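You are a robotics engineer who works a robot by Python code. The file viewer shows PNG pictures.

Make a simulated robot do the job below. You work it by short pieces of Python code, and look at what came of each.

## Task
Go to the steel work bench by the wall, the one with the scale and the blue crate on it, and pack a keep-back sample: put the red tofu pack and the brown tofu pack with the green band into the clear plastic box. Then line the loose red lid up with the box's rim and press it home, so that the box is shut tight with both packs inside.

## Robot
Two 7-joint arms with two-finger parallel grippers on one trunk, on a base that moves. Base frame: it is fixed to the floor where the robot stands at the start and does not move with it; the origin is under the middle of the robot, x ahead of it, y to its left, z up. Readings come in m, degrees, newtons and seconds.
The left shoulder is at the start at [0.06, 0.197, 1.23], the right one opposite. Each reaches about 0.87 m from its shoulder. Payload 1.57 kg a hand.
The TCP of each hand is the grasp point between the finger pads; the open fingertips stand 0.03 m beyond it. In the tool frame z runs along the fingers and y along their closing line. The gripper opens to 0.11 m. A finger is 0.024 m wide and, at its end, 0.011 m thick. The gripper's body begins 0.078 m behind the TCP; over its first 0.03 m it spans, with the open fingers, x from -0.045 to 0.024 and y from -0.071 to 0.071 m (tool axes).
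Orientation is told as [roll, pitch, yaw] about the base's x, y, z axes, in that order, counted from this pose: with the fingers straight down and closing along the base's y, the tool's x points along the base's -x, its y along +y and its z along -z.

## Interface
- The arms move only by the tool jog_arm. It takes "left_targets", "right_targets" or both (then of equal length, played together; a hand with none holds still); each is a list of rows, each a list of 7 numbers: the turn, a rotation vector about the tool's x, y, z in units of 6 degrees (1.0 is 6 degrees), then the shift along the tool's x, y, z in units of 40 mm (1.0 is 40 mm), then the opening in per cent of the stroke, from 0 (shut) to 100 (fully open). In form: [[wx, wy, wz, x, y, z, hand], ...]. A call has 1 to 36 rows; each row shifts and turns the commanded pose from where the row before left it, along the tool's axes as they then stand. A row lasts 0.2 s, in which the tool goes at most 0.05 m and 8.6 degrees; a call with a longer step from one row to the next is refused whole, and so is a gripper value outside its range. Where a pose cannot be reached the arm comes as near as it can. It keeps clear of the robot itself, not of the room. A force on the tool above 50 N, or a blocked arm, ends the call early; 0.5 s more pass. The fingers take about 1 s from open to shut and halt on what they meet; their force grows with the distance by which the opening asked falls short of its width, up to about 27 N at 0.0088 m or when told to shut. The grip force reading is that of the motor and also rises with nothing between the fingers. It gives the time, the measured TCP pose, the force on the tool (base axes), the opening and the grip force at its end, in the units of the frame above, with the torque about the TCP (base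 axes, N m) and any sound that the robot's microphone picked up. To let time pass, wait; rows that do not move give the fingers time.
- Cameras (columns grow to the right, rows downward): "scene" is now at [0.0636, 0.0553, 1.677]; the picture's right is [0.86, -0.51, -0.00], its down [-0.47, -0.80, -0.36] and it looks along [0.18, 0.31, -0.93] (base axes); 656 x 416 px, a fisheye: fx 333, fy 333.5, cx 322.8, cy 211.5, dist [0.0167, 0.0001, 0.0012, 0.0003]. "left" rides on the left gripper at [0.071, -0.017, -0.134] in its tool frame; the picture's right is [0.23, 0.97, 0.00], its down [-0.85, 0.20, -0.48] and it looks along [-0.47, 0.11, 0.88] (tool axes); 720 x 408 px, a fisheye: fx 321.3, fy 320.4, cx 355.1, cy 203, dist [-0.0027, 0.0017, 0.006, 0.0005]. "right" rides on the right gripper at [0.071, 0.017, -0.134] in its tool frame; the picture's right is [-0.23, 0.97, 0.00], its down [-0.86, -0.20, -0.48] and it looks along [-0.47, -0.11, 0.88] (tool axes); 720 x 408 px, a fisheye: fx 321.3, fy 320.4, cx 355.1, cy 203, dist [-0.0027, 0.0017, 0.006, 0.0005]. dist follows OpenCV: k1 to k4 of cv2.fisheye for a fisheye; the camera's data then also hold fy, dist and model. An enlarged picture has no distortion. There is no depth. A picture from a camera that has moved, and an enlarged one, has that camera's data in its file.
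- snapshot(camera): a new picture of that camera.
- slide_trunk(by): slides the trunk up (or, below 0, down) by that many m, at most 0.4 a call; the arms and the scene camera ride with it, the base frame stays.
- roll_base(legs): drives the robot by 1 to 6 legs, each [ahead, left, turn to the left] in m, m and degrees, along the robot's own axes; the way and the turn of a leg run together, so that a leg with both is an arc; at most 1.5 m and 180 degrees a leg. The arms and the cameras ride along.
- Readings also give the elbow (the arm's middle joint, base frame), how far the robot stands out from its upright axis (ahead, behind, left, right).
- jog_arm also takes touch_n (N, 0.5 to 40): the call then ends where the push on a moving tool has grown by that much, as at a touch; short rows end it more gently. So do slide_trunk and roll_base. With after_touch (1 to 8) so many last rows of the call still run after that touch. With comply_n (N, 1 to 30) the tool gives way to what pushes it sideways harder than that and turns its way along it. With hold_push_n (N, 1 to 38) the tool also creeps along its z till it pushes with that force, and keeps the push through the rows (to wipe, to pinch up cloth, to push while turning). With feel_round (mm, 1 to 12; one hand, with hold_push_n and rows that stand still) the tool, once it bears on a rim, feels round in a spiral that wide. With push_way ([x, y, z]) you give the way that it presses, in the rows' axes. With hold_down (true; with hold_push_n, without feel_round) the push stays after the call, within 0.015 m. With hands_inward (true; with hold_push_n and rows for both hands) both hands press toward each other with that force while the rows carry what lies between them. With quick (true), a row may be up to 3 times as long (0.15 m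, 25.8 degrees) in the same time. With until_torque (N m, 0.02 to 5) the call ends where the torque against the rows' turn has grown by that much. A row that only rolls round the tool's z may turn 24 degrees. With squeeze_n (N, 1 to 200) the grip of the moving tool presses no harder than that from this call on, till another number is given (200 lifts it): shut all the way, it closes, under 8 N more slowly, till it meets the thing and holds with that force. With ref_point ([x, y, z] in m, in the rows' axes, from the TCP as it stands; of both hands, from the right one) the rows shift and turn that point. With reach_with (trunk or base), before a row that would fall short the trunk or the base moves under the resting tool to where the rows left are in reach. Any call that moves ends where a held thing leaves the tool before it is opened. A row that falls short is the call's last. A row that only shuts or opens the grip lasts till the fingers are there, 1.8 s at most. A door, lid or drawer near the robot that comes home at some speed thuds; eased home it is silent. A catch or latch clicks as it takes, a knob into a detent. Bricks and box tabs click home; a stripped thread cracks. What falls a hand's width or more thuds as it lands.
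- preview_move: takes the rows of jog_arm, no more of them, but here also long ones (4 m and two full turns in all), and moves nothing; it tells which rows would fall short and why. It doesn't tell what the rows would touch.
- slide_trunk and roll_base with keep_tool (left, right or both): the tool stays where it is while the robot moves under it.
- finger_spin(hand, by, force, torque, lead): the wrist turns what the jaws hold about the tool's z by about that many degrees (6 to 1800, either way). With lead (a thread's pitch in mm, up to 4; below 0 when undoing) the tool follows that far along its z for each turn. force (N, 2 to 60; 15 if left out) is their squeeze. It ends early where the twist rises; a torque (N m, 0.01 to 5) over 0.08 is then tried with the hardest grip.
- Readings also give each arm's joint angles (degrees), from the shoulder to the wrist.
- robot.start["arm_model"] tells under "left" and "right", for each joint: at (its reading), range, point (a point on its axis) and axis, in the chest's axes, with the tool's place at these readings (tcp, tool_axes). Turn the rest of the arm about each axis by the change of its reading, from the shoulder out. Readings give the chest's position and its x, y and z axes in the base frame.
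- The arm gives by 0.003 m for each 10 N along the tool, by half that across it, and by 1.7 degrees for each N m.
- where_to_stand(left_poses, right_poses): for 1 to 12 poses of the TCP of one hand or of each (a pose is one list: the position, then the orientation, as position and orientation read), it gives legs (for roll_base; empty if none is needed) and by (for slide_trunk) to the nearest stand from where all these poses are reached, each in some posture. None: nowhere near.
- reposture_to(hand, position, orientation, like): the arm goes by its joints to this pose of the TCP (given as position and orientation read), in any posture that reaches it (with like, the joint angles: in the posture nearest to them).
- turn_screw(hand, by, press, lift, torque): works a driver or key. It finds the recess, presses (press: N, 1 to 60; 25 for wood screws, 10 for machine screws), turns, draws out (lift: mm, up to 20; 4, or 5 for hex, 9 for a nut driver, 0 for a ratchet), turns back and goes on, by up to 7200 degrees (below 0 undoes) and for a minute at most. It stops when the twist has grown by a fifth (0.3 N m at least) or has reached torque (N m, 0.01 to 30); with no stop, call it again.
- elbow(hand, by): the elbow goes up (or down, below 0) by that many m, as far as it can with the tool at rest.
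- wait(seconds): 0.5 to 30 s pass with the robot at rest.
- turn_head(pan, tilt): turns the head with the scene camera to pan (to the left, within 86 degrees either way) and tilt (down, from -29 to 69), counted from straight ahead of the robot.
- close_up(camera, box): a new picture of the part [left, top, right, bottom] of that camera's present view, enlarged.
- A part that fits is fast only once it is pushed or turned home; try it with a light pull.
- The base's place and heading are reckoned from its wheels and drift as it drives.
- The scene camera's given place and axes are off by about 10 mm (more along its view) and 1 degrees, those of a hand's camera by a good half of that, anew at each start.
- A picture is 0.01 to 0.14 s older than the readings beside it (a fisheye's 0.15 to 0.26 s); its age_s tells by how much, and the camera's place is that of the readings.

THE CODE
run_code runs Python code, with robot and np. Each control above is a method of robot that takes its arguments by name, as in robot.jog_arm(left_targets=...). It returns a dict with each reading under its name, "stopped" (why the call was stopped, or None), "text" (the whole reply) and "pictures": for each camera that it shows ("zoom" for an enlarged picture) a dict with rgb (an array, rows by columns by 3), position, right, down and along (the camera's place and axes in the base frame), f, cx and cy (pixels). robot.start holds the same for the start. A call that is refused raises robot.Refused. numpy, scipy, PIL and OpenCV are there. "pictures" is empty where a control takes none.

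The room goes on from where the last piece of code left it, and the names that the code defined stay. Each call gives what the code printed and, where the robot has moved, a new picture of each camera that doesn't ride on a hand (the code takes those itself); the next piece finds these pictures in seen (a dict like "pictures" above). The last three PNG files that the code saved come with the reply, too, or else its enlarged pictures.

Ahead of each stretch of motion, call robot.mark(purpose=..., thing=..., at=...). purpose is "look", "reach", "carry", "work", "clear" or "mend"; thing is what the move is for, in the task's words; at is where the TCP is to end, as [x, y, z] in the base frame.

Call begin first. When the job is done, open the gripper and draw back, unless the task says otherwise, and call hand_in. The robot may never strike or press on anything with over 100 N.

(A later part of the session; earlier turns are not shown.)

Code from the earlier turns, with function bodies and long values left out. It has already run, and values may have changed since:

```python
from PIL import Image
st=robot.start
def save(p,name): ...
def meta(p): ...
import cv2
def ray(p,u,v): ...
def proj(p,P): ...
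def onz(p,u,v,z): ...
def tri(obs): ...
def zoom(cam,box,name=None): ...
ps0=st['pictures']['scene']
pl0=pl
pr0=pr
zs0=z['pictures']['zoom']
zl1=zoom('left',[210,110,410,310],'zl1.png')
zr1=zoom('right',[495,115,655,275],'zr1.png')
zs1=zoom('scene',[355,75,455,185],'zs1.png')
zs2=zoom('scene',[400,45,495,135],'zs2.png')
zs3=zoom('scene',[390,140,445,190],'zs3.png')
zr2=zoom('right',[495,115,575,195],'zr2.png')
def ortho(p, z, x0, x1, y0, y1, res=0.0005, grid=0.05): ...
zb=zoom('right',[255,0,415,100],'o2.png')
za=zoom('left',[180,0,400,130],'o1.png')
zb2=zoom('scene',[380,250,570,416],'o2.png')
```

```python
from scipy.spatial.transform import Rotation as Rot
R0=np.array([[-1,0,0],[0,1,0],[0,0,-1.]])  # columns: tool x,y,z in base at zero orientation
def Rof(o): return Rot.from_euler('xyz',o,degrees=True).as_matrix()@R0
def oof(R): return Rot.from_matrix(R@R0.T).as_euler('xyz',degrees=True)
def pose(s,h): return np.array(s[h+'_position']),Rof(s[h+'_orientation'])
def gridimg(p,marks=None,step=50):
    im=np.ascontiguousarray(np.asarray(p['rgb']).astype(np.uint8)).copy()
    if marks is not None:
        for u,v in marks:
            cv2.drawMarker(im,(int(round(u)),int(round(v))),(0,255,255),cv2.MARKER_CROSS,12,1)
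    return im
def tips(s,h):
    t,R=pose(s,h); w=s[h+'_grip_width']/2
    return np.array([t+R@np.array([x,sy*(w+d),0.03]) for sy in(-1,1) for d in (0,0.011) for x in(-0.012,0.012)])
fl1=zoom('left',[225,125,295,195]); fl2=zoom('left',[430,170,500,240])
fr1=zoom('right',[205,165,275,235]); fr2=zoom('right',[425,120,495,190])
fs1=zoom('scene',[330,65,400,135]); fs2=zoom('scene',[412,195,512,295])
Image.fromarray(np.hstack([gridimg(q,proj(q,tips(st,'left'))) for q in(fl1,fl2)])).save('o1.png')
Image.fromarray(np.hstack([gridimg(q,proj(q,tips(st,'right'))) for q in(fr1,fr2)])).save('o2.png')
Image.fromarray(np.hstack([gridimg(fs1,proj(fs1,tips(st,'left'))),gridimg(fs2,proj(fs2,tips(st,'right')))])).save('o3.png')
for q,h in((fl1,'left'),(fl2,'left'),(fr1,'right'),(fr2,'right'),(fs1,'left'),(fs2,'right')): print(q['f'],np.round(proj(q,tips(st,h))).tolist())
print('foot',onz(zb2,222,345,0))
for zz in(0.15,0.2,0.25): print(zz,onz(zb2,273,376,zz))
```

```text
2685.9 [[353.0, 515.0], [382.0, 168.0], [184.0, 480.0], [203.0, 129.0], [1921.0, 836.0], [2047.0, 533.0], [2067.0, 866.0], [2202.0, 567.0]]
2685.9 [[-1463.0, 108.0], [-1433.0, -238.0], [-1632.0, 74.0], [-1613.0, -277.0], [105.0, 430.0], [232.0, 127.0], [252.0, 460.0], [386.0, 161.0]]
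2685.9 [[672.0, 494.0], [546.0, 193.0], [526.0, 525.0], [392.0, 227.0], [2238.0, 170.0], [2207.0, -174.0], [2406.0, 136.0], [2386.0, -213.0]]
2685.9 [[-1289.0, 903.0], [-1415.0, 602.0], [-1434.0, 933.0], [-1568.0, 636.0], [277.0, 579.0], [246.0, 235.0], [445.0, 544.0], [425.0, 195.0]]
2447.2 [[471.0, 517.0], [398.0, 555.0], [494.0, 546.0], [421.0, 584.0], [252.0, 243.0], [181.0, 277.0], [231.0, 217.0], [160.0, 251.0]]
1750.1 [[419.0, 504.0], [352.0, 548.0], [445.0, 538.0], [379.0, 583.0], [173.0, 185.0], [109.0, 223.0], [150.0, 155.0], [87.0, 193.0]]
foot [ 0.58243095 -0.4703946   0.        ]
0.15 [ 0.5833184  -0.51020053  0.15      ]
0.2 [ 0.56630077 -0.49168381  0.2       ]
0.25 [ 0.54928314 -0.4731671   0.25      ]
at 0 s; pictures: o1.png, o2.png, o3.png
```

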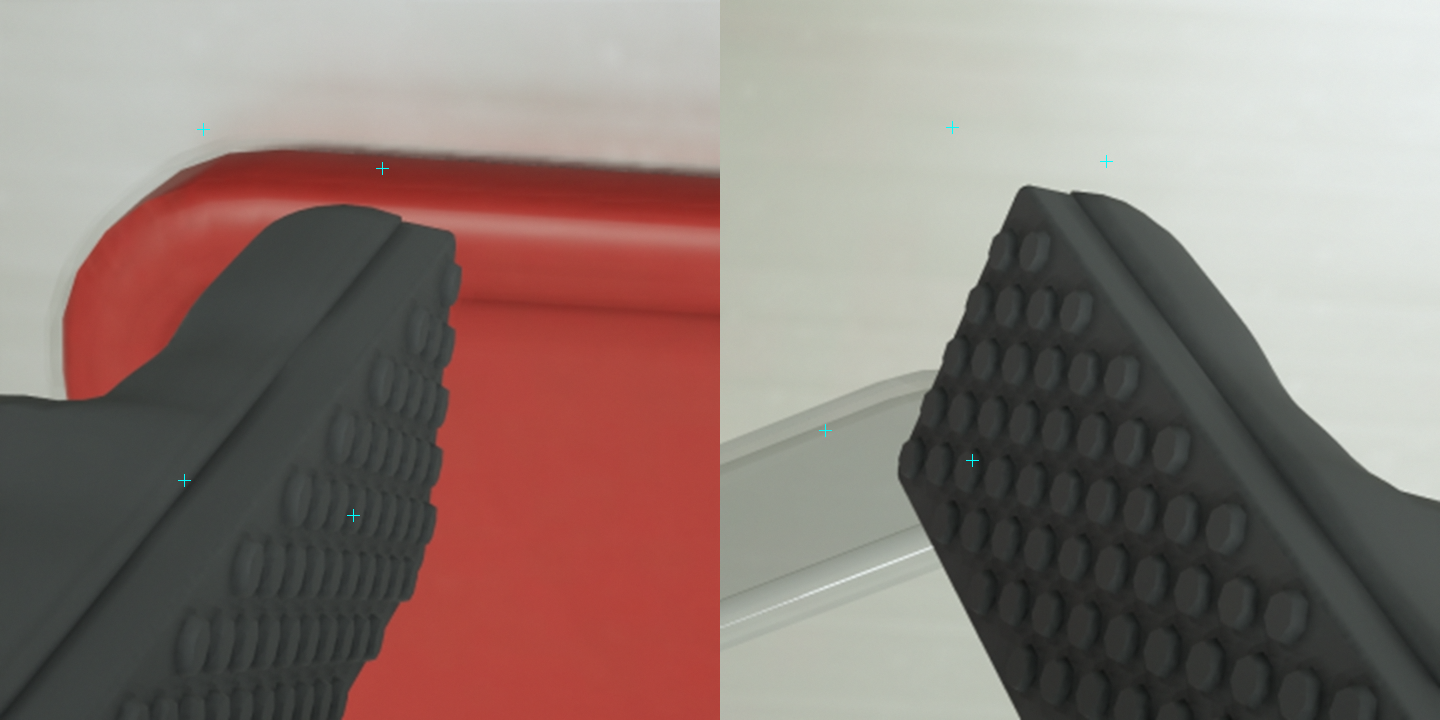

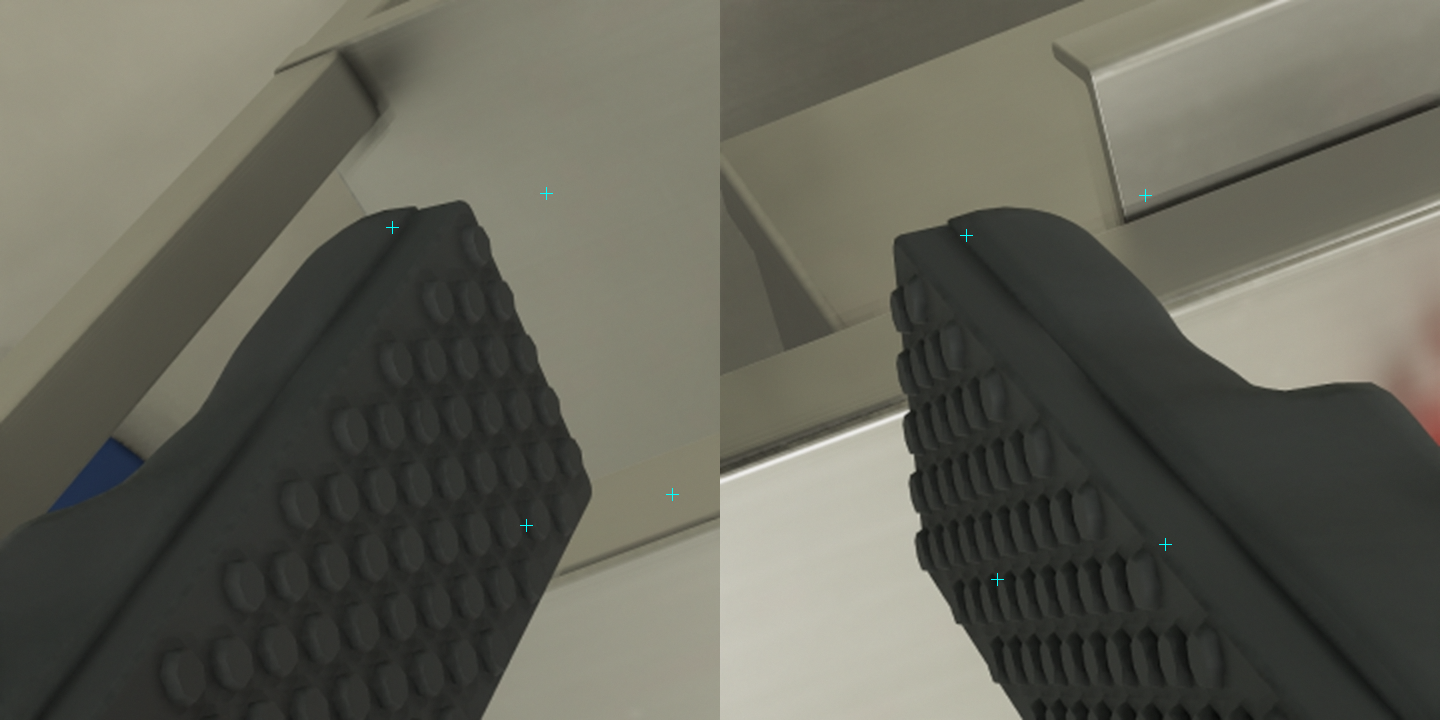

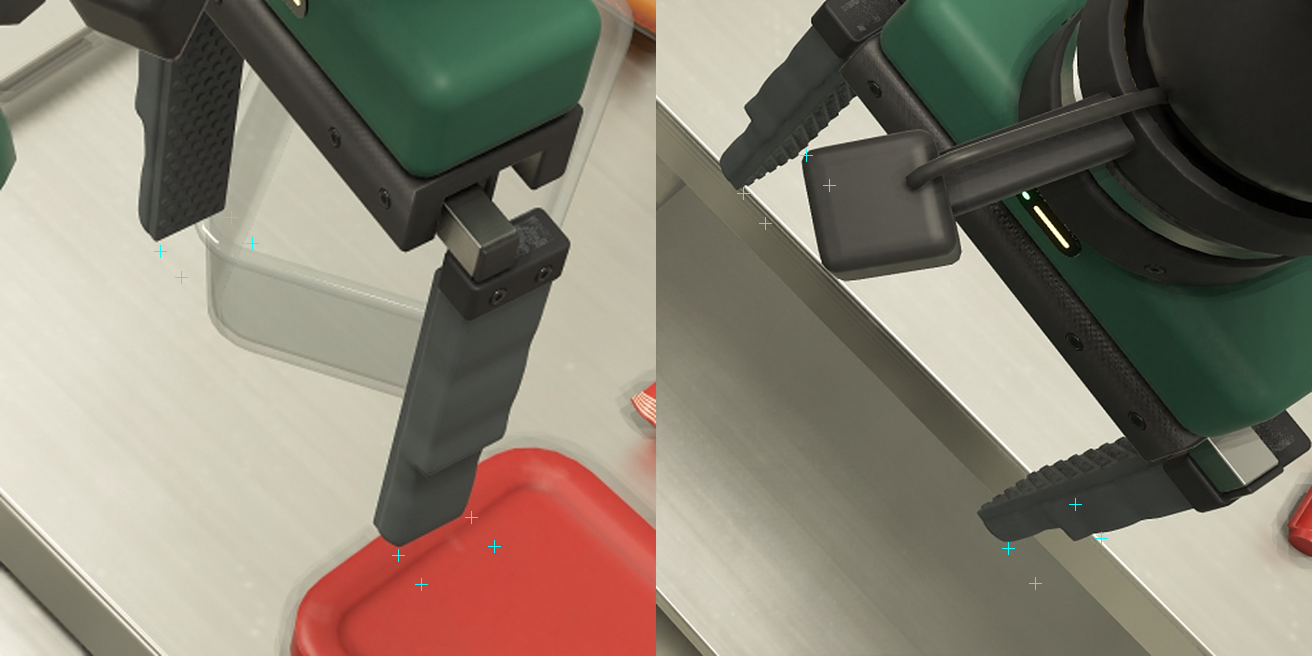

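```python
g1=zoom('left',[90,160,180,235]); g2=zoom('right',[355,200,455,285]); g3=zoom('right',[600,220,660,320]); g4=zoom('right',[270,235,330,295]); g5=zoom('left',[40,150,95,235])
g6=zoom('right',[590,60,700,160]); g7=zoom('left',[440,90,600,240])
Image.fromarray(np.hstack([g1['rgb'],g2['rgb']])).save('o1.png')
Image.fromarray(np.hstack([g3['rgb'],g4['rgb']])).save('o2.png')
Image.fromarray(np.hstack([g6['rgb'],g7['rgb']])).save('o3.png')
```

```text
at 0 s; pictures: o1.png, o2.png, o3.png
```

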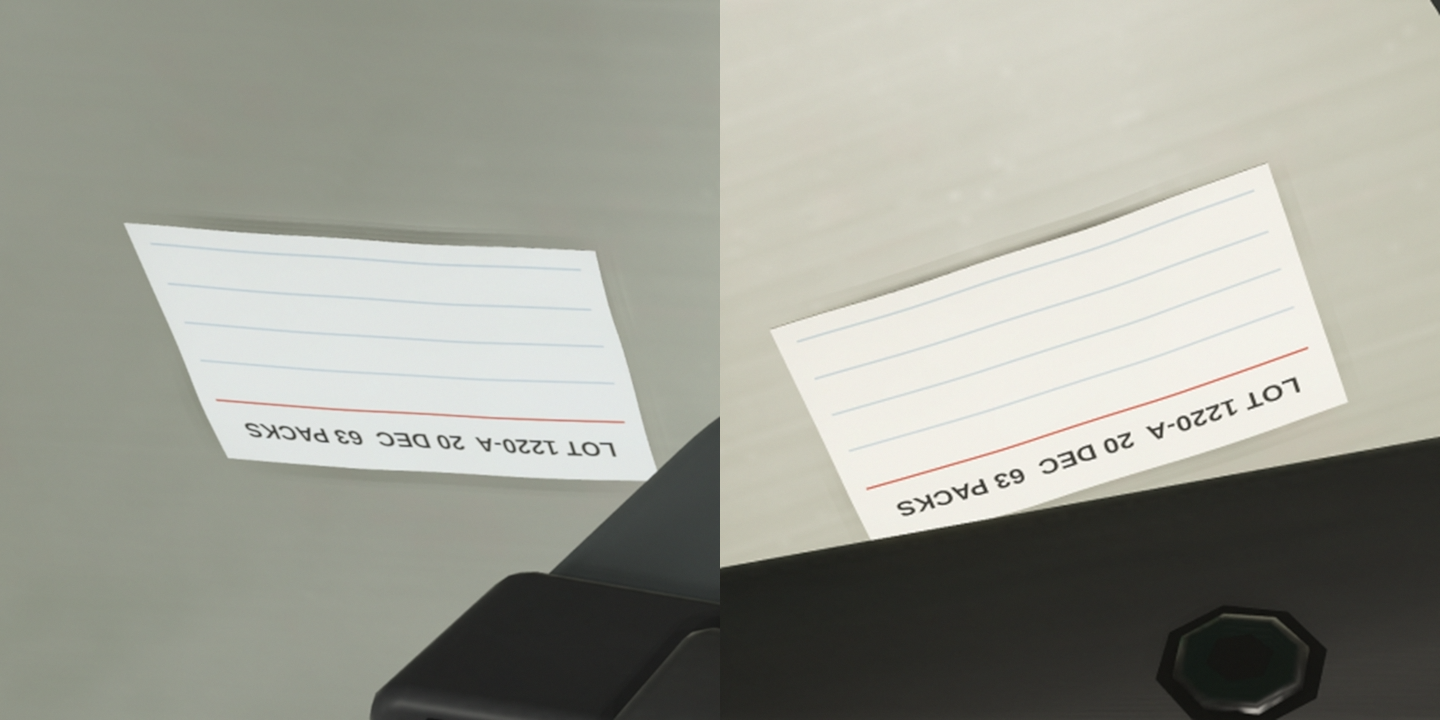

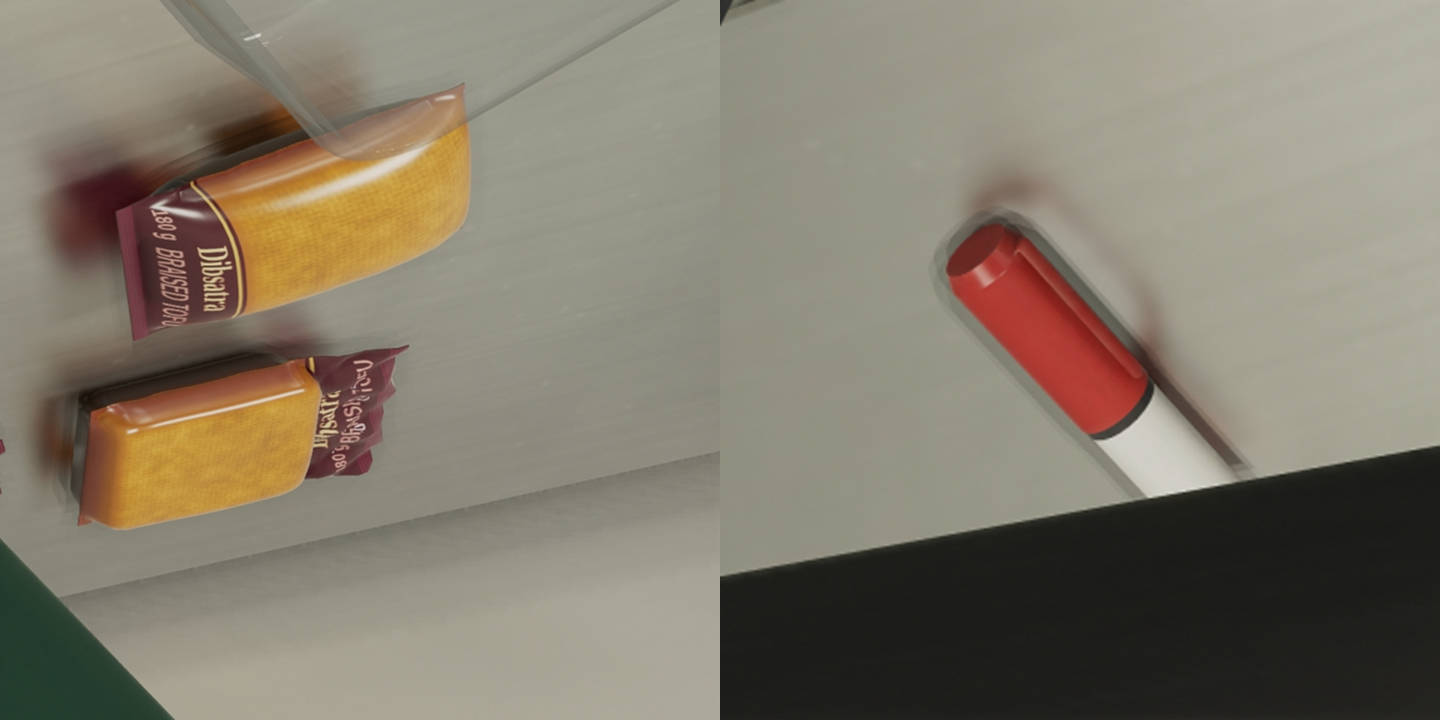

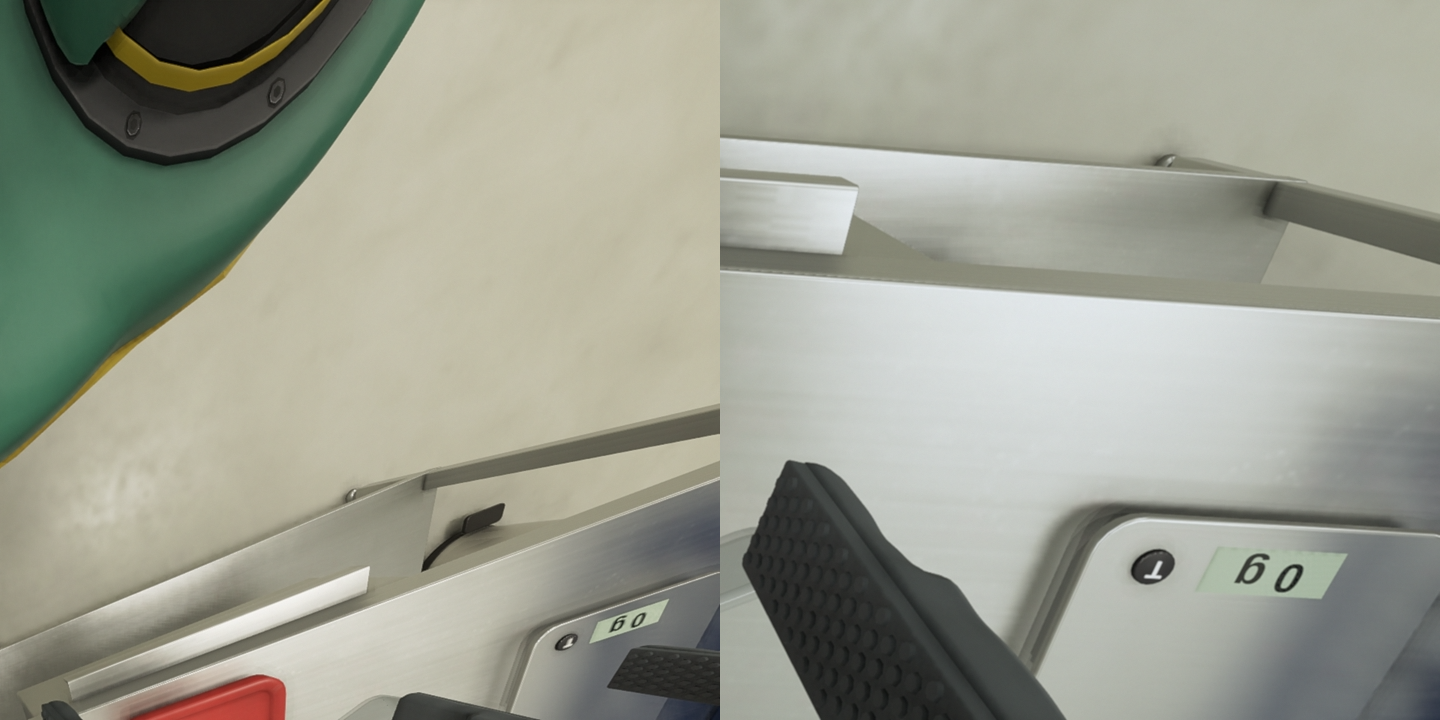

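```python
from scipy.optimize import least_squares
CAL={c:np.zeros(6) for c in('scene','left','right')}
def corr(p,cam,d=None):
    d=CAL[cam] if d is None else d
    Rc=np.stack([p['right'],p['down'],p['along']],1)
    U,_,Vt=np.linalg.svd(Rc); Rc=U@Vt
    R2=Rc@Rot.from_rotvec(d[:3]).as_matrix()
    q=dict(p); q['position']=np.array(p['position'])+Rc@d[3:]; q['right'],q['down'],q['along']=R2.T
    return q
FE={ # name: list of (cam,pic,u,v)
'chA':[('scene',zs1,313,228),('left',zl1,536,514),('right',zr1,335,424)],
'chB':[('scene',zs1,425,332),('left',zl1,351,506)],
'sc1':[('scene',zs3,281,142),('left',zl1,328,377),('right',zr2,455,688)],
'sc2':[('scene',zs3,369,209),('left',zl1,230,380)],
'sc3':[('scene',zs3,140,184),('left',zl1,375,266),('right',zr2,527,483)],
'sc4':[('scene',zs3,66,31),('left',zl1,538,329),('right',zr1,335,293)],
'hd1':[('left',za,221,470),('right',fr2,370,75)],
'hd2':[('left',g7,138,186),('right',g6,369,567)],
'br1':[('scene',zs2,207,190),('right',g3,133,339)],
'br2':[('scene',zs2,126,274),('right',g3,116,210)],
'br3':[('scene',zs2,128,44),('right',g3,409,346)],
'br4':[('scene',zs2,365,99),('right',g3,78,526)],
'pp1':[('left',g1,124,223),('right',g2,50,329)],
'pp2':[('left',g1,595,251),('right',g2,549,164)],
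'pp3':[('left',g1,216,400),('right',g2,146,489)],
'pp4':[('left',g1,624,422),('right',g2,588,348)],
'ds1':[('left',g7,627,554),('right',g6,669,599)],
'ds2':[('left',g7,476,592),('right',g6,590,643)],
'sh1':[('scene',zb2,273,376),('right',fr1,276,71)],
}
TP=[ # cam,pic,u,v,state,hand,sx,sy
('left',fl1,455,232,st,'left',1,-1),('left',fl2,306,184,st,'left',1,1),('left',fl2,177,475,st,'left',-1,1),
('right',fr1,466,199,st,'right',1,-1),('right',fr1,593,492,st,'right',-1,-1),('right',fr2,175,235,st,'right',1,1),('right',fr2,203,565,st,'right',-1,1),
('scene',fs1,156,242,st,'left',1,1),('scene',fs1,224,208,st,'left',-1,1),('scene',fs1,373,523,st,'left',1,-1),('scene',fs2,82,191,st,'right',1,1),('scene',fs2,321,513,st,'right',1,-1),
('right',g6,608,686,st,'left',-1,1),('right',g6,632,646,st,'left',1,1)]
def BA(FE,TP,verbose=True,zprior=None):
    names=list(FE); cams=['scene','left','right']
    X0=[tri([(corr(p,c),u,v) for c,p,u,v in FE[n]])[0] for n in names]
    x0=np.concatenate([CAL[c] for c in cams]+[np.zeros(3)]+X0)
    def res(x,detail=False):
        D={c:x[6*i:6*i+6] for i,c in enumerate(cams)}; g=x[18:21]; X=x[21:].reshape(-1,3); r=[]; det=[]
        for c in cams:
            s=1 if c=='scene' else 0.6
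            r+=list(D[c][:3]/np.radians(0.8*s))+list(D[c][3:]/(0.008*s))
        r+=list(g/0.001)
        def e(c,p,u,v,P):
            q=corr(p,c,D[c]); dist=np.linalg.norm(P-q['position'])
            sig=np.hypot(2.0,p['f']*0.0004/dist)
            return (proj(q,P)[0]-[u,v])/sig
        for n,P in zip(names,X):
            for c,p,u,v in FE[n]:
                ee=e(c,p,u,v,P); r+=list(ee); det.append((n,c,np.round(ee,1)))
            if zprior and n in zprior: r.append((P[2]-zprior[n][0])/zprior[n][1])
        for c,p,u,v,s,h,sx,sy in TP:
            t,R=pose(s,h); P=t+R@np.array([sx*(0.0115+g[0]),sy*(s[h+'_grip_width']/2+0.0005+g[1]),0.03+g[2]])
            ee=e(c,p,u,v,P); r+=list(ee); det.append(('tip'+h,c,np.round(ee,1)))
        return det if detail else np.array(r)
    sol=least_squares(res,x0,loss='soft_l1',f_scale=1.5,x_scale=0.01)
    x=sol.x
    cov=np.linalg.inv(sol.jac.T@sol.jac); sd=np.sqrt(np.diag(cov))
    for i,c in enumerate(cams):
        CAL[c]=x[6*i:6*i+6].copy()
        if verbose: print(c,np.round(np.degrees(CAL[c][:3]),2),np.round(CAL[c][3:]*1000,1),'sd',np.round(np.degrees(sd[6*i:6*i+3]),2),np.round(sd[6*i+3:6*i+6]*1000,1))
    XX=dict(zip(names,x[21:].reshape(-1,3)))
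    if verbose:
        print('g',np.round(x[18:21]*1000,1),'cost',sol.cost)
        for i,n in enumerate(names): print(n,np.round(XX[n],4),np.round(sd[21+3*i:24+3*i]*1000,1))
        print([d for d in res(x,True) if np.abs(d[2]).max()>1.5])
    return XX
XX=BA(FE,TP)
```

```text
scene [-0.67  0.45  0.01] [ 1.3  2.5 -5.7] sd [0.19 0.25 0.15] [2.7 2.4 1.9]
left [-0.19  0.16  0.24] [-5.4 -4.2 -1.2] sd [0.3  0.32 0.14] [1.1 1.1 1.4]
right [0.15 0.15 0.06] [ 4.6  0.7 -0.7] sd [0.27 0.14 0.08] [0.6 1.  1.3]
g [0.2 0.2 0.1] cost 6.795634956189156
chA [0.5885 0.4496 0.9177] [2.9 2.4 3.7]
chB [0.6025 0.3674 0.9153] [3.5 1.8 4.5]
sc1 [0.5322 0.3489 0.9231] [2.  1.5 2.9]
sc2 [0.5425 0.31   0.9234] [2.4 1.4 3.5]
sc3 [0.4782 0.36   0.9233] [1.7 1.4 2.6]
sc4 [0.4908 0.4274 0.9243] [2.  1.8 3.1]
hd1 [0.3927 0.2141 0.8506] [1.8 1.1 3.6]
hd2 [0.3359 0.5658 0.8517] [1.7 3.8 5.7]
br1 [0.801  0.5721 0.9172] [5.9 5.1 5.5]
br2 [0.7186 0.5435 0.9201] [5.  4.7 5.2]
br3 [0.8319 0.6892 0.9176] [6.1 6.  5.4]
br4 [0.9346 0.5847 0.9117] [7.7 5.5 6.2]
pp1 [0.5441 0.013  0.9027] [3.1 1.2 4.7]
pp2 [0.5246 0.1378 0.9024] [2.4 0.9 3.6]
pp3 [0.5977 0.0263 0.9035] [3.4 1.2 4.7]
pp4 [0.5795 0.1412 0.903 ] [2.7 1.  3.8]
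ds1 [0.425  0.8059 0.9246] [ 3.5 14.   9.2]
ds2 [0.4579 0.7551 0.9227] [ 3.7 10.7  7.8]
sh1 [ 0.5674 -0.5222  0.2008] [12.  18.3 36.3]
[]
at 0 s; pictures: none, as the robot has not moved
```

```python
zl3=zoom('left',[215,115,395,260]); zr3=zoom('right',[595,135,700,245]); zl4=zoom('left',[380,195,490,310])
zs5=zoom('scene',[340,55,410,125])
a=ortho(corr(zs1,'scene'),0.922,0.38,0.74,0.22,0.52,0.0005,0.02)
b=ortho(corr(zl3,'left'),0.922,0.38,0.74,0.22,0.52,0.0005,0.02)
Image.fromarray(np.hstack([a,b])).save('o1.png')
Image.fromarray(np.hstack([zr3['rgb'],zl4['rgb']])).save('o2.png')
Image.fromarray(ortho(corr(zs2,'scene'),0.925,0.56,0.96,0.3,0.62,0.0005,0.02)).save('o3.png')
```

```text
at 0 s; pictures: o1.png, o2.png, o3.png
```

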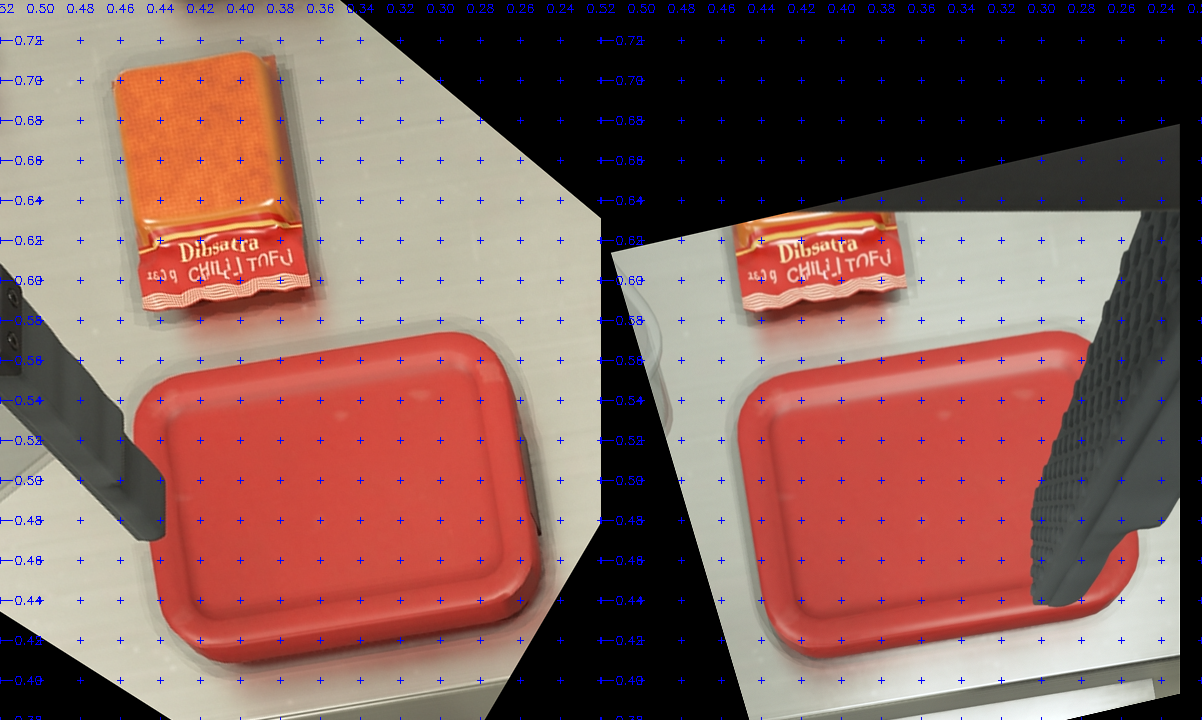

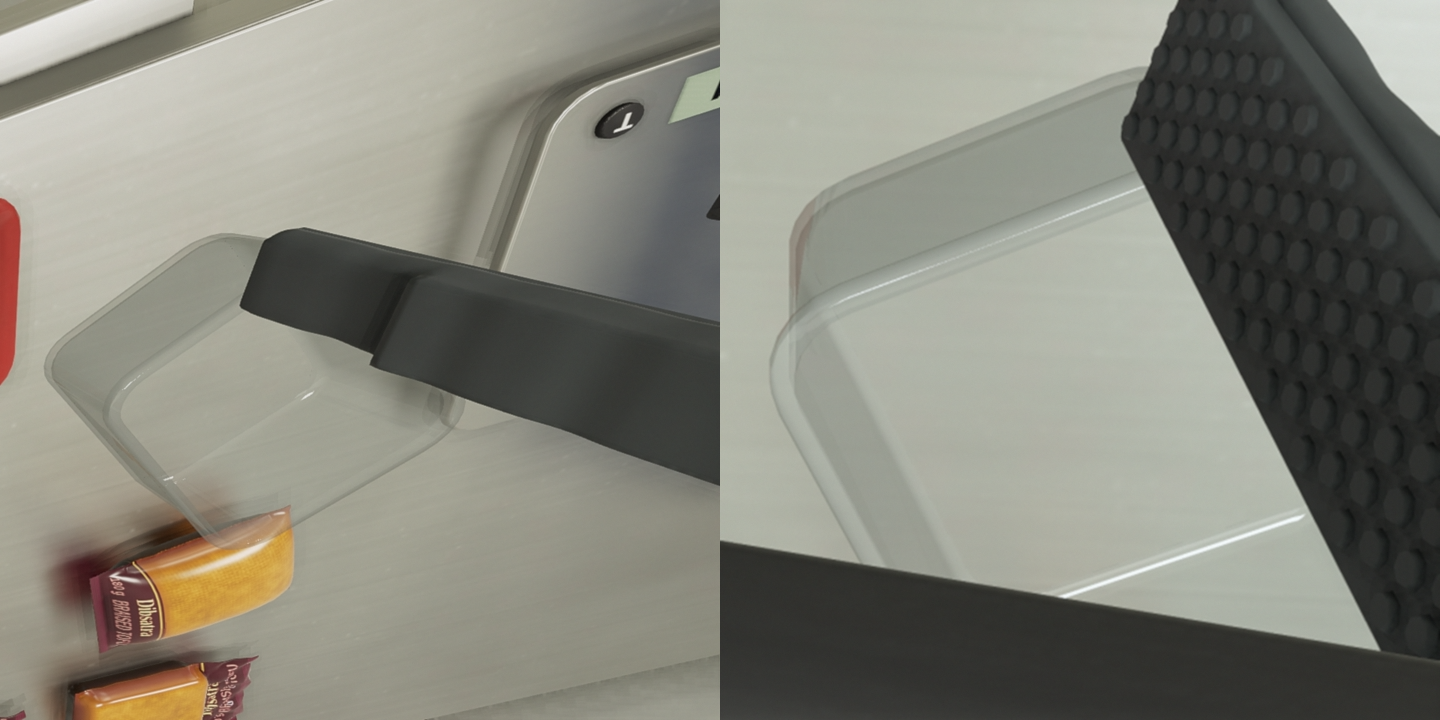

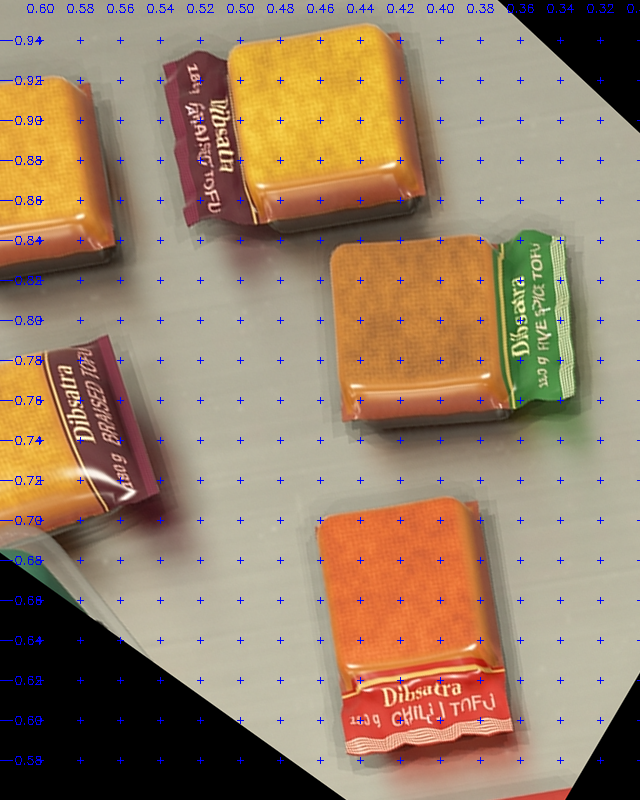

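```python
def enh(p,sig=25,gain=4):
    im=np.asarray(p['rgb']).astype(np.float32)
    g=cv2.GaussianBlur(im,(0,0),1.0)
    b=cv2.medianBlur(im.astype(np.uint8),2*sig+1).astype(np.float32)
    return np.clip(128+(g-b)*gain+(b-128)*0.3,0,255).astype(np.uint8)
def ticks(im,step=50):
    im=np.ascontiguousarray(im).copy()
    for x in range(0,im.shape[1],step):
        cv2.line(im,(x,0),(x,6),(255,0,0),1)
        if x%100==0: cv2.putText(im,str(x),(x+2,16),0,0.35,(255,0,0),1)
    for y in range(0,im.shape[0],step):
        cv2.line(im,(0,y),(6,y),(255,0,0),1)
        if y%100==0: cv2.putText(im,str(y),(8,y+4),0,0.35,(255,0,0),1)
    return im
Image.fromarray(ticks(enh(zr3))).save('o1.png')
Image.fromarray(ticks(enh(zl4))).save('o2.png')
Image.fromarray(ticks(enh(zs5))).save('o3.png')
```

```text
at 0 s; pictures: o1.png, o2.png, o3.png
```

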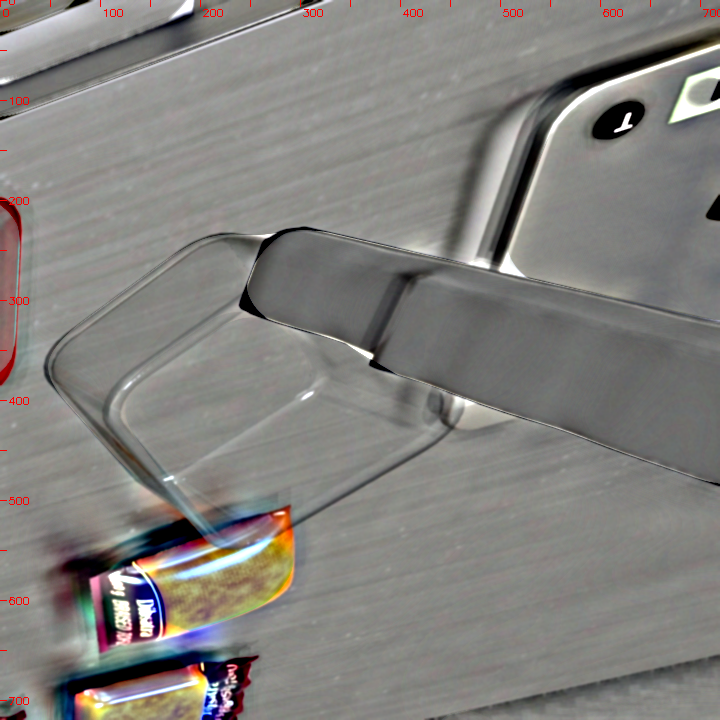

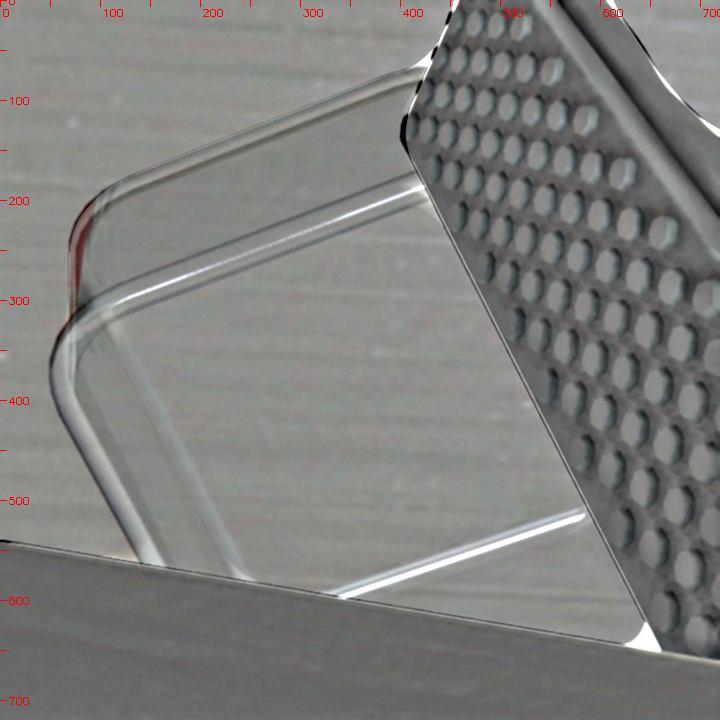

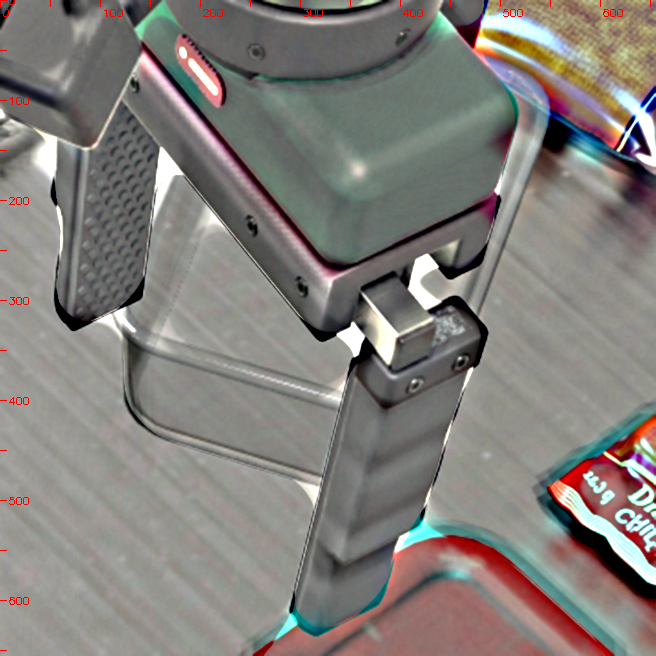

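```python
def sdf(P,cx,cy,th,L,W,r):
    c,s=np.cos(th),np.sin(th); dx=P[...,0]-cx; dy=P[...,1]-cy
    a=np.abs(c*dx+s*dy)-(L/2-r); b=np.abs(-s*dx+c*dy)-(W/2-r)
    return np.hypot(np.maximum(a,0),np.maximum(b,0))+np.minimum(np.maximum(a,b),0)-r
def rr(cx,cy,th,L,W,r,z,n=8):
    pts=[]
    for k,(sa,sb) in enumerate([(1,1),(-1,1),(-1,-1),(1,-1)]):
        for t in np.linspace(0,np.pi/2,n):
            a=k*np.pi/2+t; pts.append([sa*(L/2-r)+r*np.cos(a),sb*(W/2-r)+r*np.sin(a)])
    pts=np.array(pts); pts=np.vstack([pts,pts[:1]])
    d=np.vstack([np.linspace(pts[i],pts[i+1],6,endpoint=False) for i in range(len(pts)-1)]+[pts[:1]])
    c,s=np.cos(th),np.sin(th)
    return np.stack([cx+c*d[:,0]-s*d[:,1],cy+s*d[:,0]+c*d[:,1],np.full(len(d),z)],1)
def fitrr(obs,x0,fix={}):
    x0=np.array(x0,float); free=[i for i in range(7) if i not in fix]
    for i,v in fix.items(): x0[i]=v
    rays=[(np.array(q['position']),ray(q,u,v)) for c,p,pts in obs for q in [corr(p,c)] for u,v in pts]
    O=np.array([r[0] for r in rays]); D=np.array([r[1] for r in rays])
    def res(y):
        x=x0.copy(); x[free]=y
        P=O+D*((x[6]-O[:,2])/D[:,2])[:,None]
        return sdf(P,*x[:6])*1000
    s=least_squares(res,x0[free],loss='soft_l1',f_scale=0.7,x_scale=0.01); x=x0.copy(); x[free]=s.x
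    print('c',np.round(x[:2],4),'th',round(np.degrees(x[2]),2),'LWr',np.round(x[3:6],4),'z',round(x[6],4),'rms',round(np.sqrt(np.mean(s.fun**2)),2),'max',round(np.abs(s.fun).max(),2))
    return x
def draw(p,cam,curves,im=None,cols=((0,255,0),(255,255,0),(0,255,255),(255,0,255))):
    im=np.ascontiguousarray(np.asarray(p['rgb'] if im is None else im).astype(np.uint8)).copy(); q=corr(p,cam)
    for c,col in zip(curves,list(cols)*4):
        uv=proj(q,c); cv2.polylines(im,[np.round(np.clip(uv,-5e3,5e3)*16).astype(np.int32)],False,col,1,cv2.LINE_AA,4)
    return im
rim=fitrr([('right',zr3,[(104,415),(113,388),(135,367),(190,334),(240,304),(125,448),(160,490),(208,540),(235,549),(300,524),(370,484),(440,441),(462,420)]),
('left',zl4,[(49,372),(58,335),(100,294),(200,254),(300,217),(410,176),(70,425),(100,488),(135,556)]),
('scene',zs5,[(114,320),(125,343),(160,357),(250,384),(335,411),(549,115),(535,165),(490,290),(535,80),(505,60)])],[0.57,0.57,0.66,0.16,0.12,0.02,0.96])
bot=fitrr([('right',zr3,[(45,368),(60,340),(130,290),(190,245),(225,233),(80,420),(130,478)]),('left',zl4,[(110,183),(200,147),(300,107),(400,68),(72,235)]),('scene',zs5,[(125,400),(150,430),(220,455),(310,483)])],[*rim[:3],0.15,0.11,0.02,0.905],{0:rim[0],1:rim[1],2:rim[2]})
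Image.fromarray(np.hstack([draw(zr3,'right',[rr(*rim),rr(*bot)]),draw(zl4,'left',[rr(*rim),rr(*bot)])])).save('o1.png')
Image.fromarray(draw(zs5,'scene',[rr(*rim),rr(*bot)])).save('o2.png')
```

```text
c [0.5677 0.5781] th 38.89 LWr [0.186  0.1351 0.0281] z 0.9586 rms 1.22 max 4.5
c [0.5677 0.5781] th 38.89 LWr [0.167  0.1202 0.0283] z 0.9052 rms 0.72 max 1.35
at 0 s; pictures: o1.png, o2.png
```

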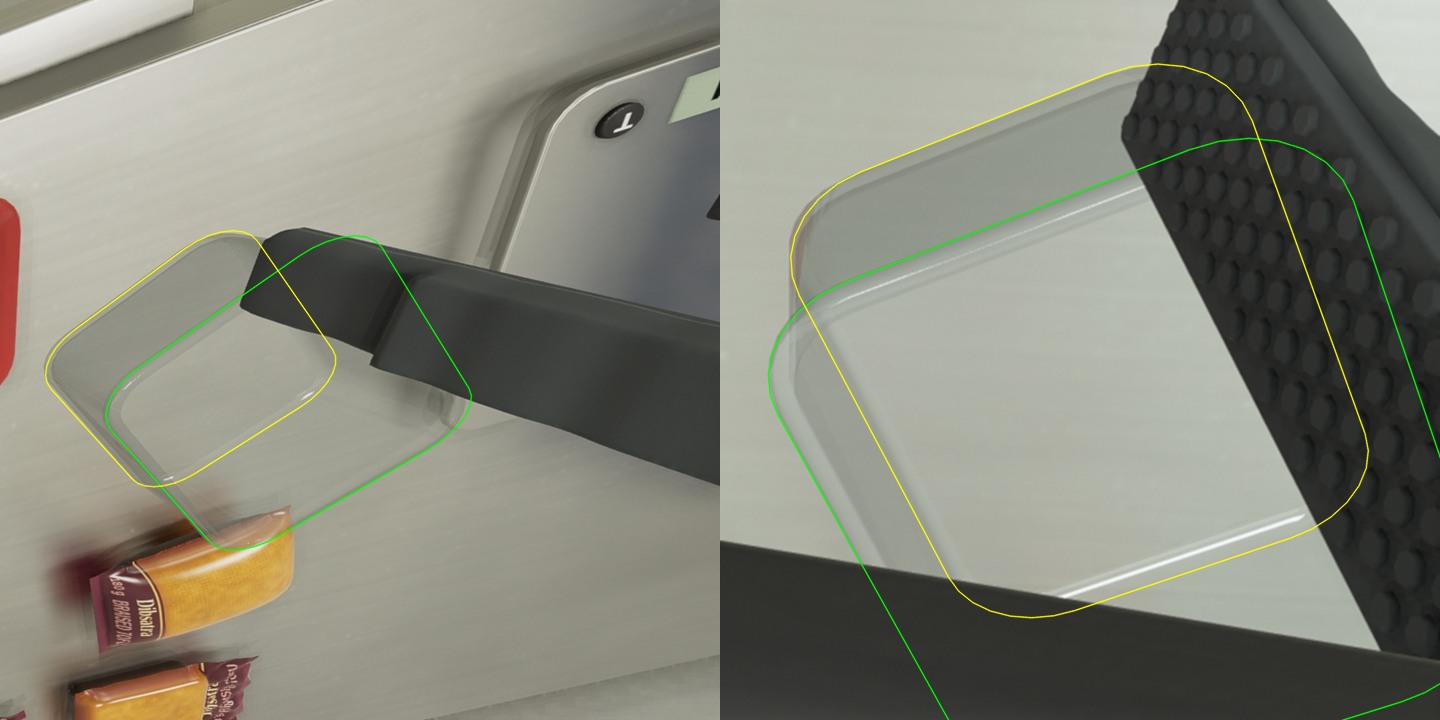

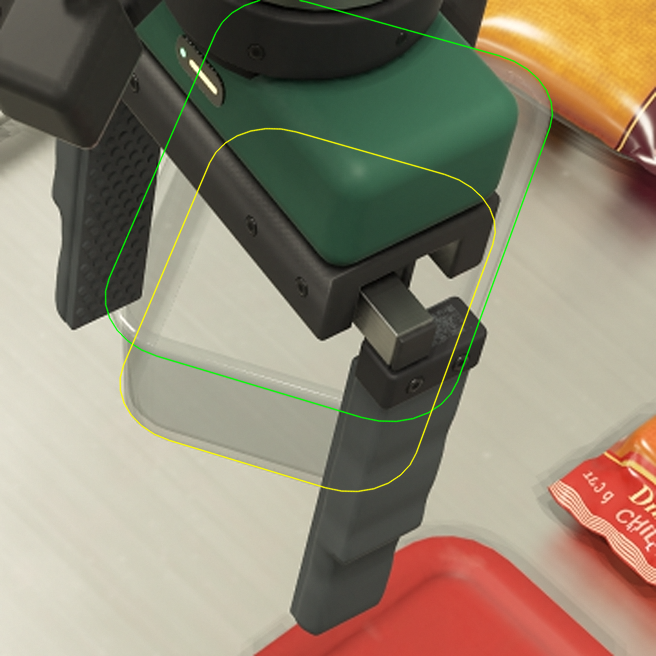

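```python
def row_to(t,R,t2,R2,g):
    w=Rot.from_matrix(R.T@R2).as_rotvec(degrees=True)/6
    d=R.T@(np.array(t2)-t)/0.04
    return [*map(float,w),*map(float,d),float(g)]
t,R=pose(st,'right')
for x in(0.66,0.675,0.69):
    rows=[row_to(t,R,[x,-0.197,0.94],Rof([0,0,82]),100)]
    print(x,robot.preview_move(right_targets=rows)['text'])
c1=zoom('left',[560,190,680,330]); c2=zoom('left',[620,195,700,275]); 
Image.fromarray(np.hstack([c1['rgb'],c2['rgb']])).save('o1.png')
Image.fromarray(cv2.resize(pl0['rgb'][170:408,500:720],None,fx=3,fy=3,interpolation=cv2.INTER_CUBIC)).save('o2.png')
# finger profile in the plane x=+0.0115 of the tool
q=corr(pl0,'left'); t,R=pose(st,'left')
ys=np.arange(0.03,0.10,0.0002); zs=np.arange(-0.07,0.04,0.0002)
Z,Y=np.meshgrid(zs,ys,indexing='ij')
ims=[]
for sgn,bx in((1,[440,170,600,330]),(-1,[130,130,290,290])):
    zq=corr(zoom('left',bx),'left')
    P=t+np.stack([np.full(Z.size,0.0115),sgn*Y.ravel(),Z.ravel()],1)@R.T
    uv=proj(zq,P).reshape(Z.shape+(2,)).astype(np.float32)
    im=cv2.remap(zq['rgb'],uv[...,0],uv[...,1],cv2.INTER_LINEAR)
    im=np.clip(im.astype(float)*1.6,0,255).astype(np.uint8)
    for yy in np.arange(0.035,0.1,0.01):
        for zz in np.arange(-0.07,0.04,0.01): cv2.drawMarker(im,(int((yy-0.03)/0.0002),int((zz+0.07)/0.0002)),(255,255,0),cv2.MARKER_CROSS,6,1)
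    ims.append(im)
Image.fromarray(np.hstack(ims)).save('o3.png')
```

```text
0.66 every row is in reach
0.675 every row is in reach
0.69 right hand would fall short: row 1 (row 1: the arm is stretched; short by 0.008 m and 1.0 degrees; no clear posture reaches the last pose from here; it does with the base 0.1 m ahead and 0.0 to the left; it does with the tool turned by [-2.0, -15.0, 0.0] degrees about the base axes; with reach_with the robot looks for a place from which the rows are in reach)
at 0 s; pictures: scene, o1.png, o2.png, o3.png
```

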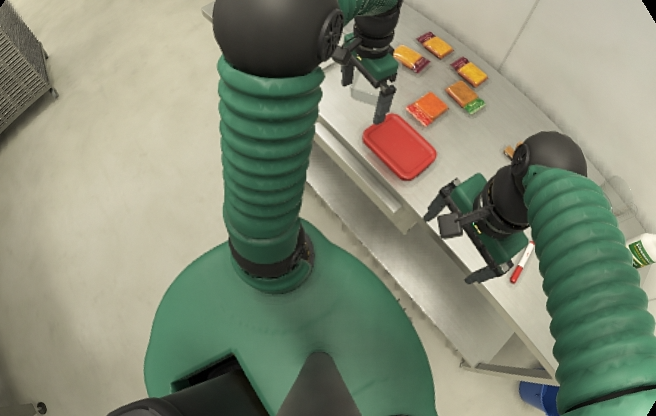

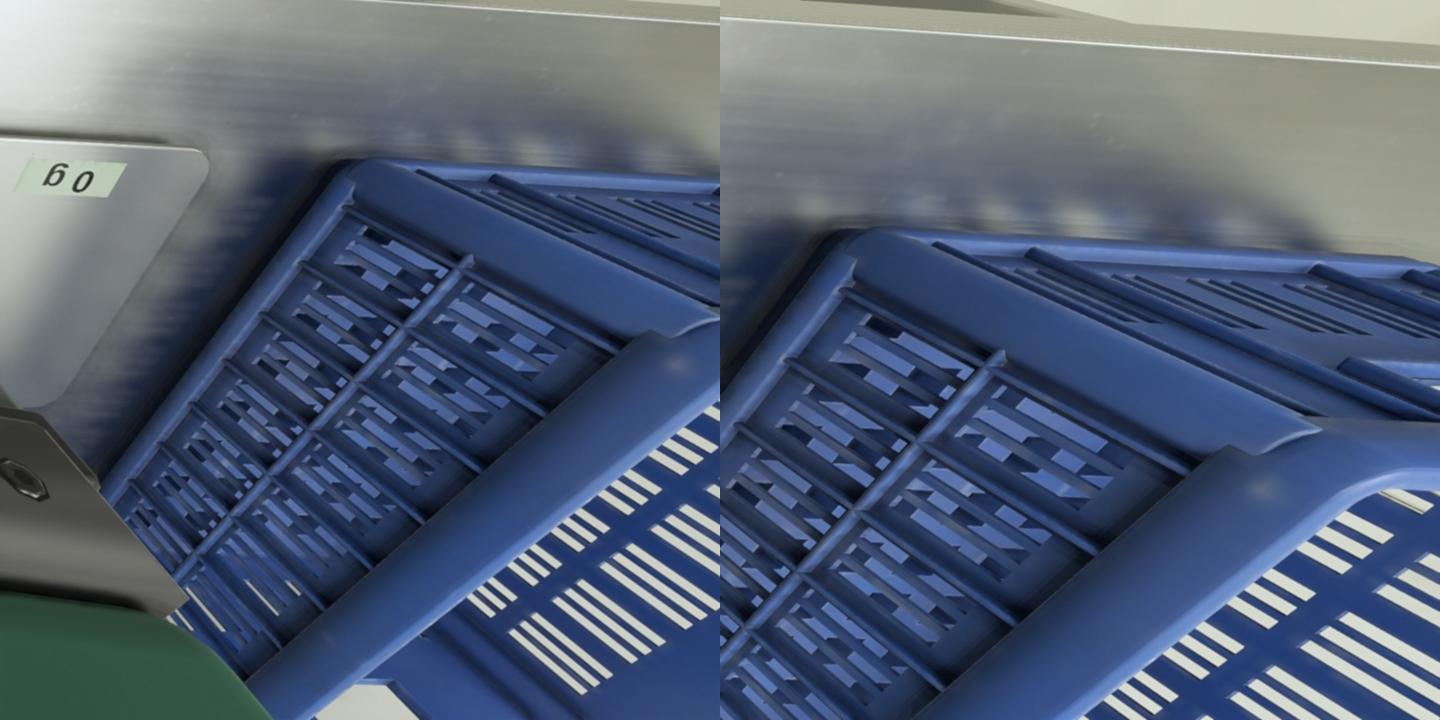

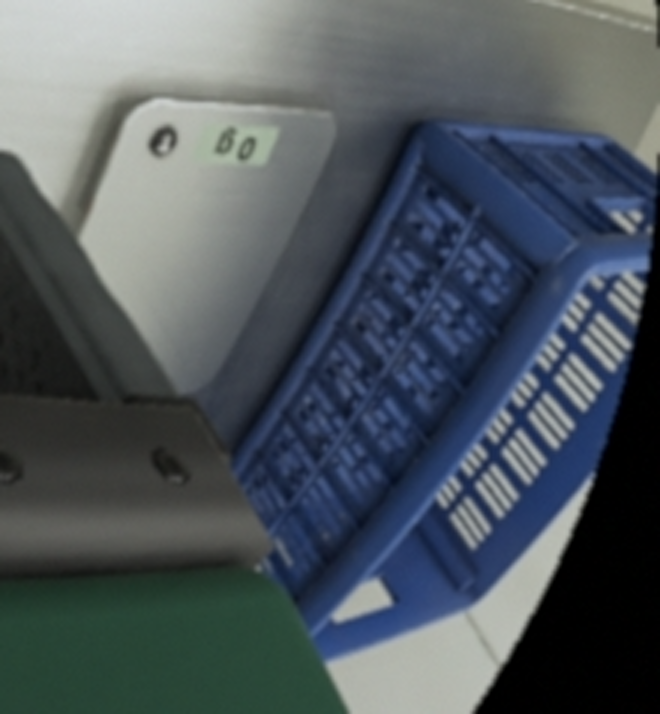

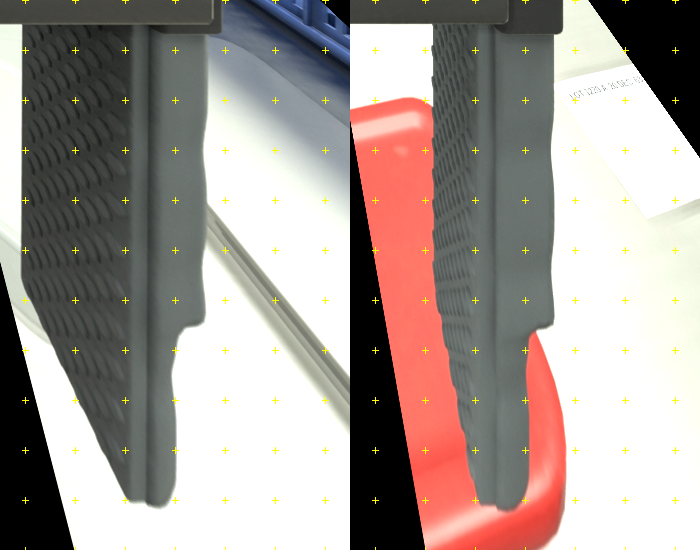

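```python
q=corr(c1,'left'); B=onz(q,352,165,0.902); print('crate foot corner',B, 'far foot',onz(q,105,480,0.902))
for zz in np.arange(1.0,1.16,0.02): print(round(zz,2),np.round(onz(q,700,385,zz),3))
hd=np.radians(9.2); U=np.array([np.cos(hd),np.sin(hd)]); V=np.array([-np.sin(hd),np.cos(hd)])
uv=lambda P:(round(float(np.dot(P[:2],U)),3),round(float(np.dot(P[:2],V)),3))
print('crate',uv(B),'box',uv(rim[:2]),'lid',uv([0.495,0.352]),'red',uv([0.668,0.42]),'brown',uv([0.80,0.41]))
q=corr(za,'left')
print('top edge',[uv(onz(q,u,v,0.902)) for u,v in[(0,536),(360,557),(719,582)]],'shelf',[uv(onz(q,u,v,0.2)) for u,v in[(0,419),(360,443),(719,470)]],'wheel',onz(q,465,308,0.06),onz(q,487,240,0.06))
q=corr(zb,'right'); print('wheels',onz(q,580,398,0.06),onz(q,170,501,0.06),onz(q,632,320,0.06))
```

```text
crate foot corner [0.40278004 0.96914528 0.902     ] far foot [0.69887834 1.01138615 0.902     ]
1.0 [0.453 1.121 1.   ]
1.02 [0.443 1.069 1.02 ]
1.04 [0.432 1.018 1.04 ]
1.06 [0.421 0.966 1.06 ]
1.08 [0.411 0.914 1.08 ]
1.1 [0.4   0.862 1.1  ]
1.12 [0.389 0.81  1.12 ]
1.14 [0.379 0.758 1.14 ]
crate (0.553, 0.892) box (0.653, 0.48) lid (0.545, 0.268) red (0.727, 0.308) brown (0.855, 0.277)
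top edge [(0.449, 0.065), (0.448, 0.228), (0.449, 0.395)] shelf [(0.477, -0.373), (0.476, 0.059), (0.477, 0.503)] wheel [0.28895136 0.21981608 0.06      ] [0.21061666 0.2352705  0.06      ]
wheels [0.28807115 0.18237543 0.06      ] [ 0.28499979 -0.22481642  0.06      ] [0.23620817 0.24035893 0.06      ]
at 0 s; pictures: none, as the robot has not moved
```

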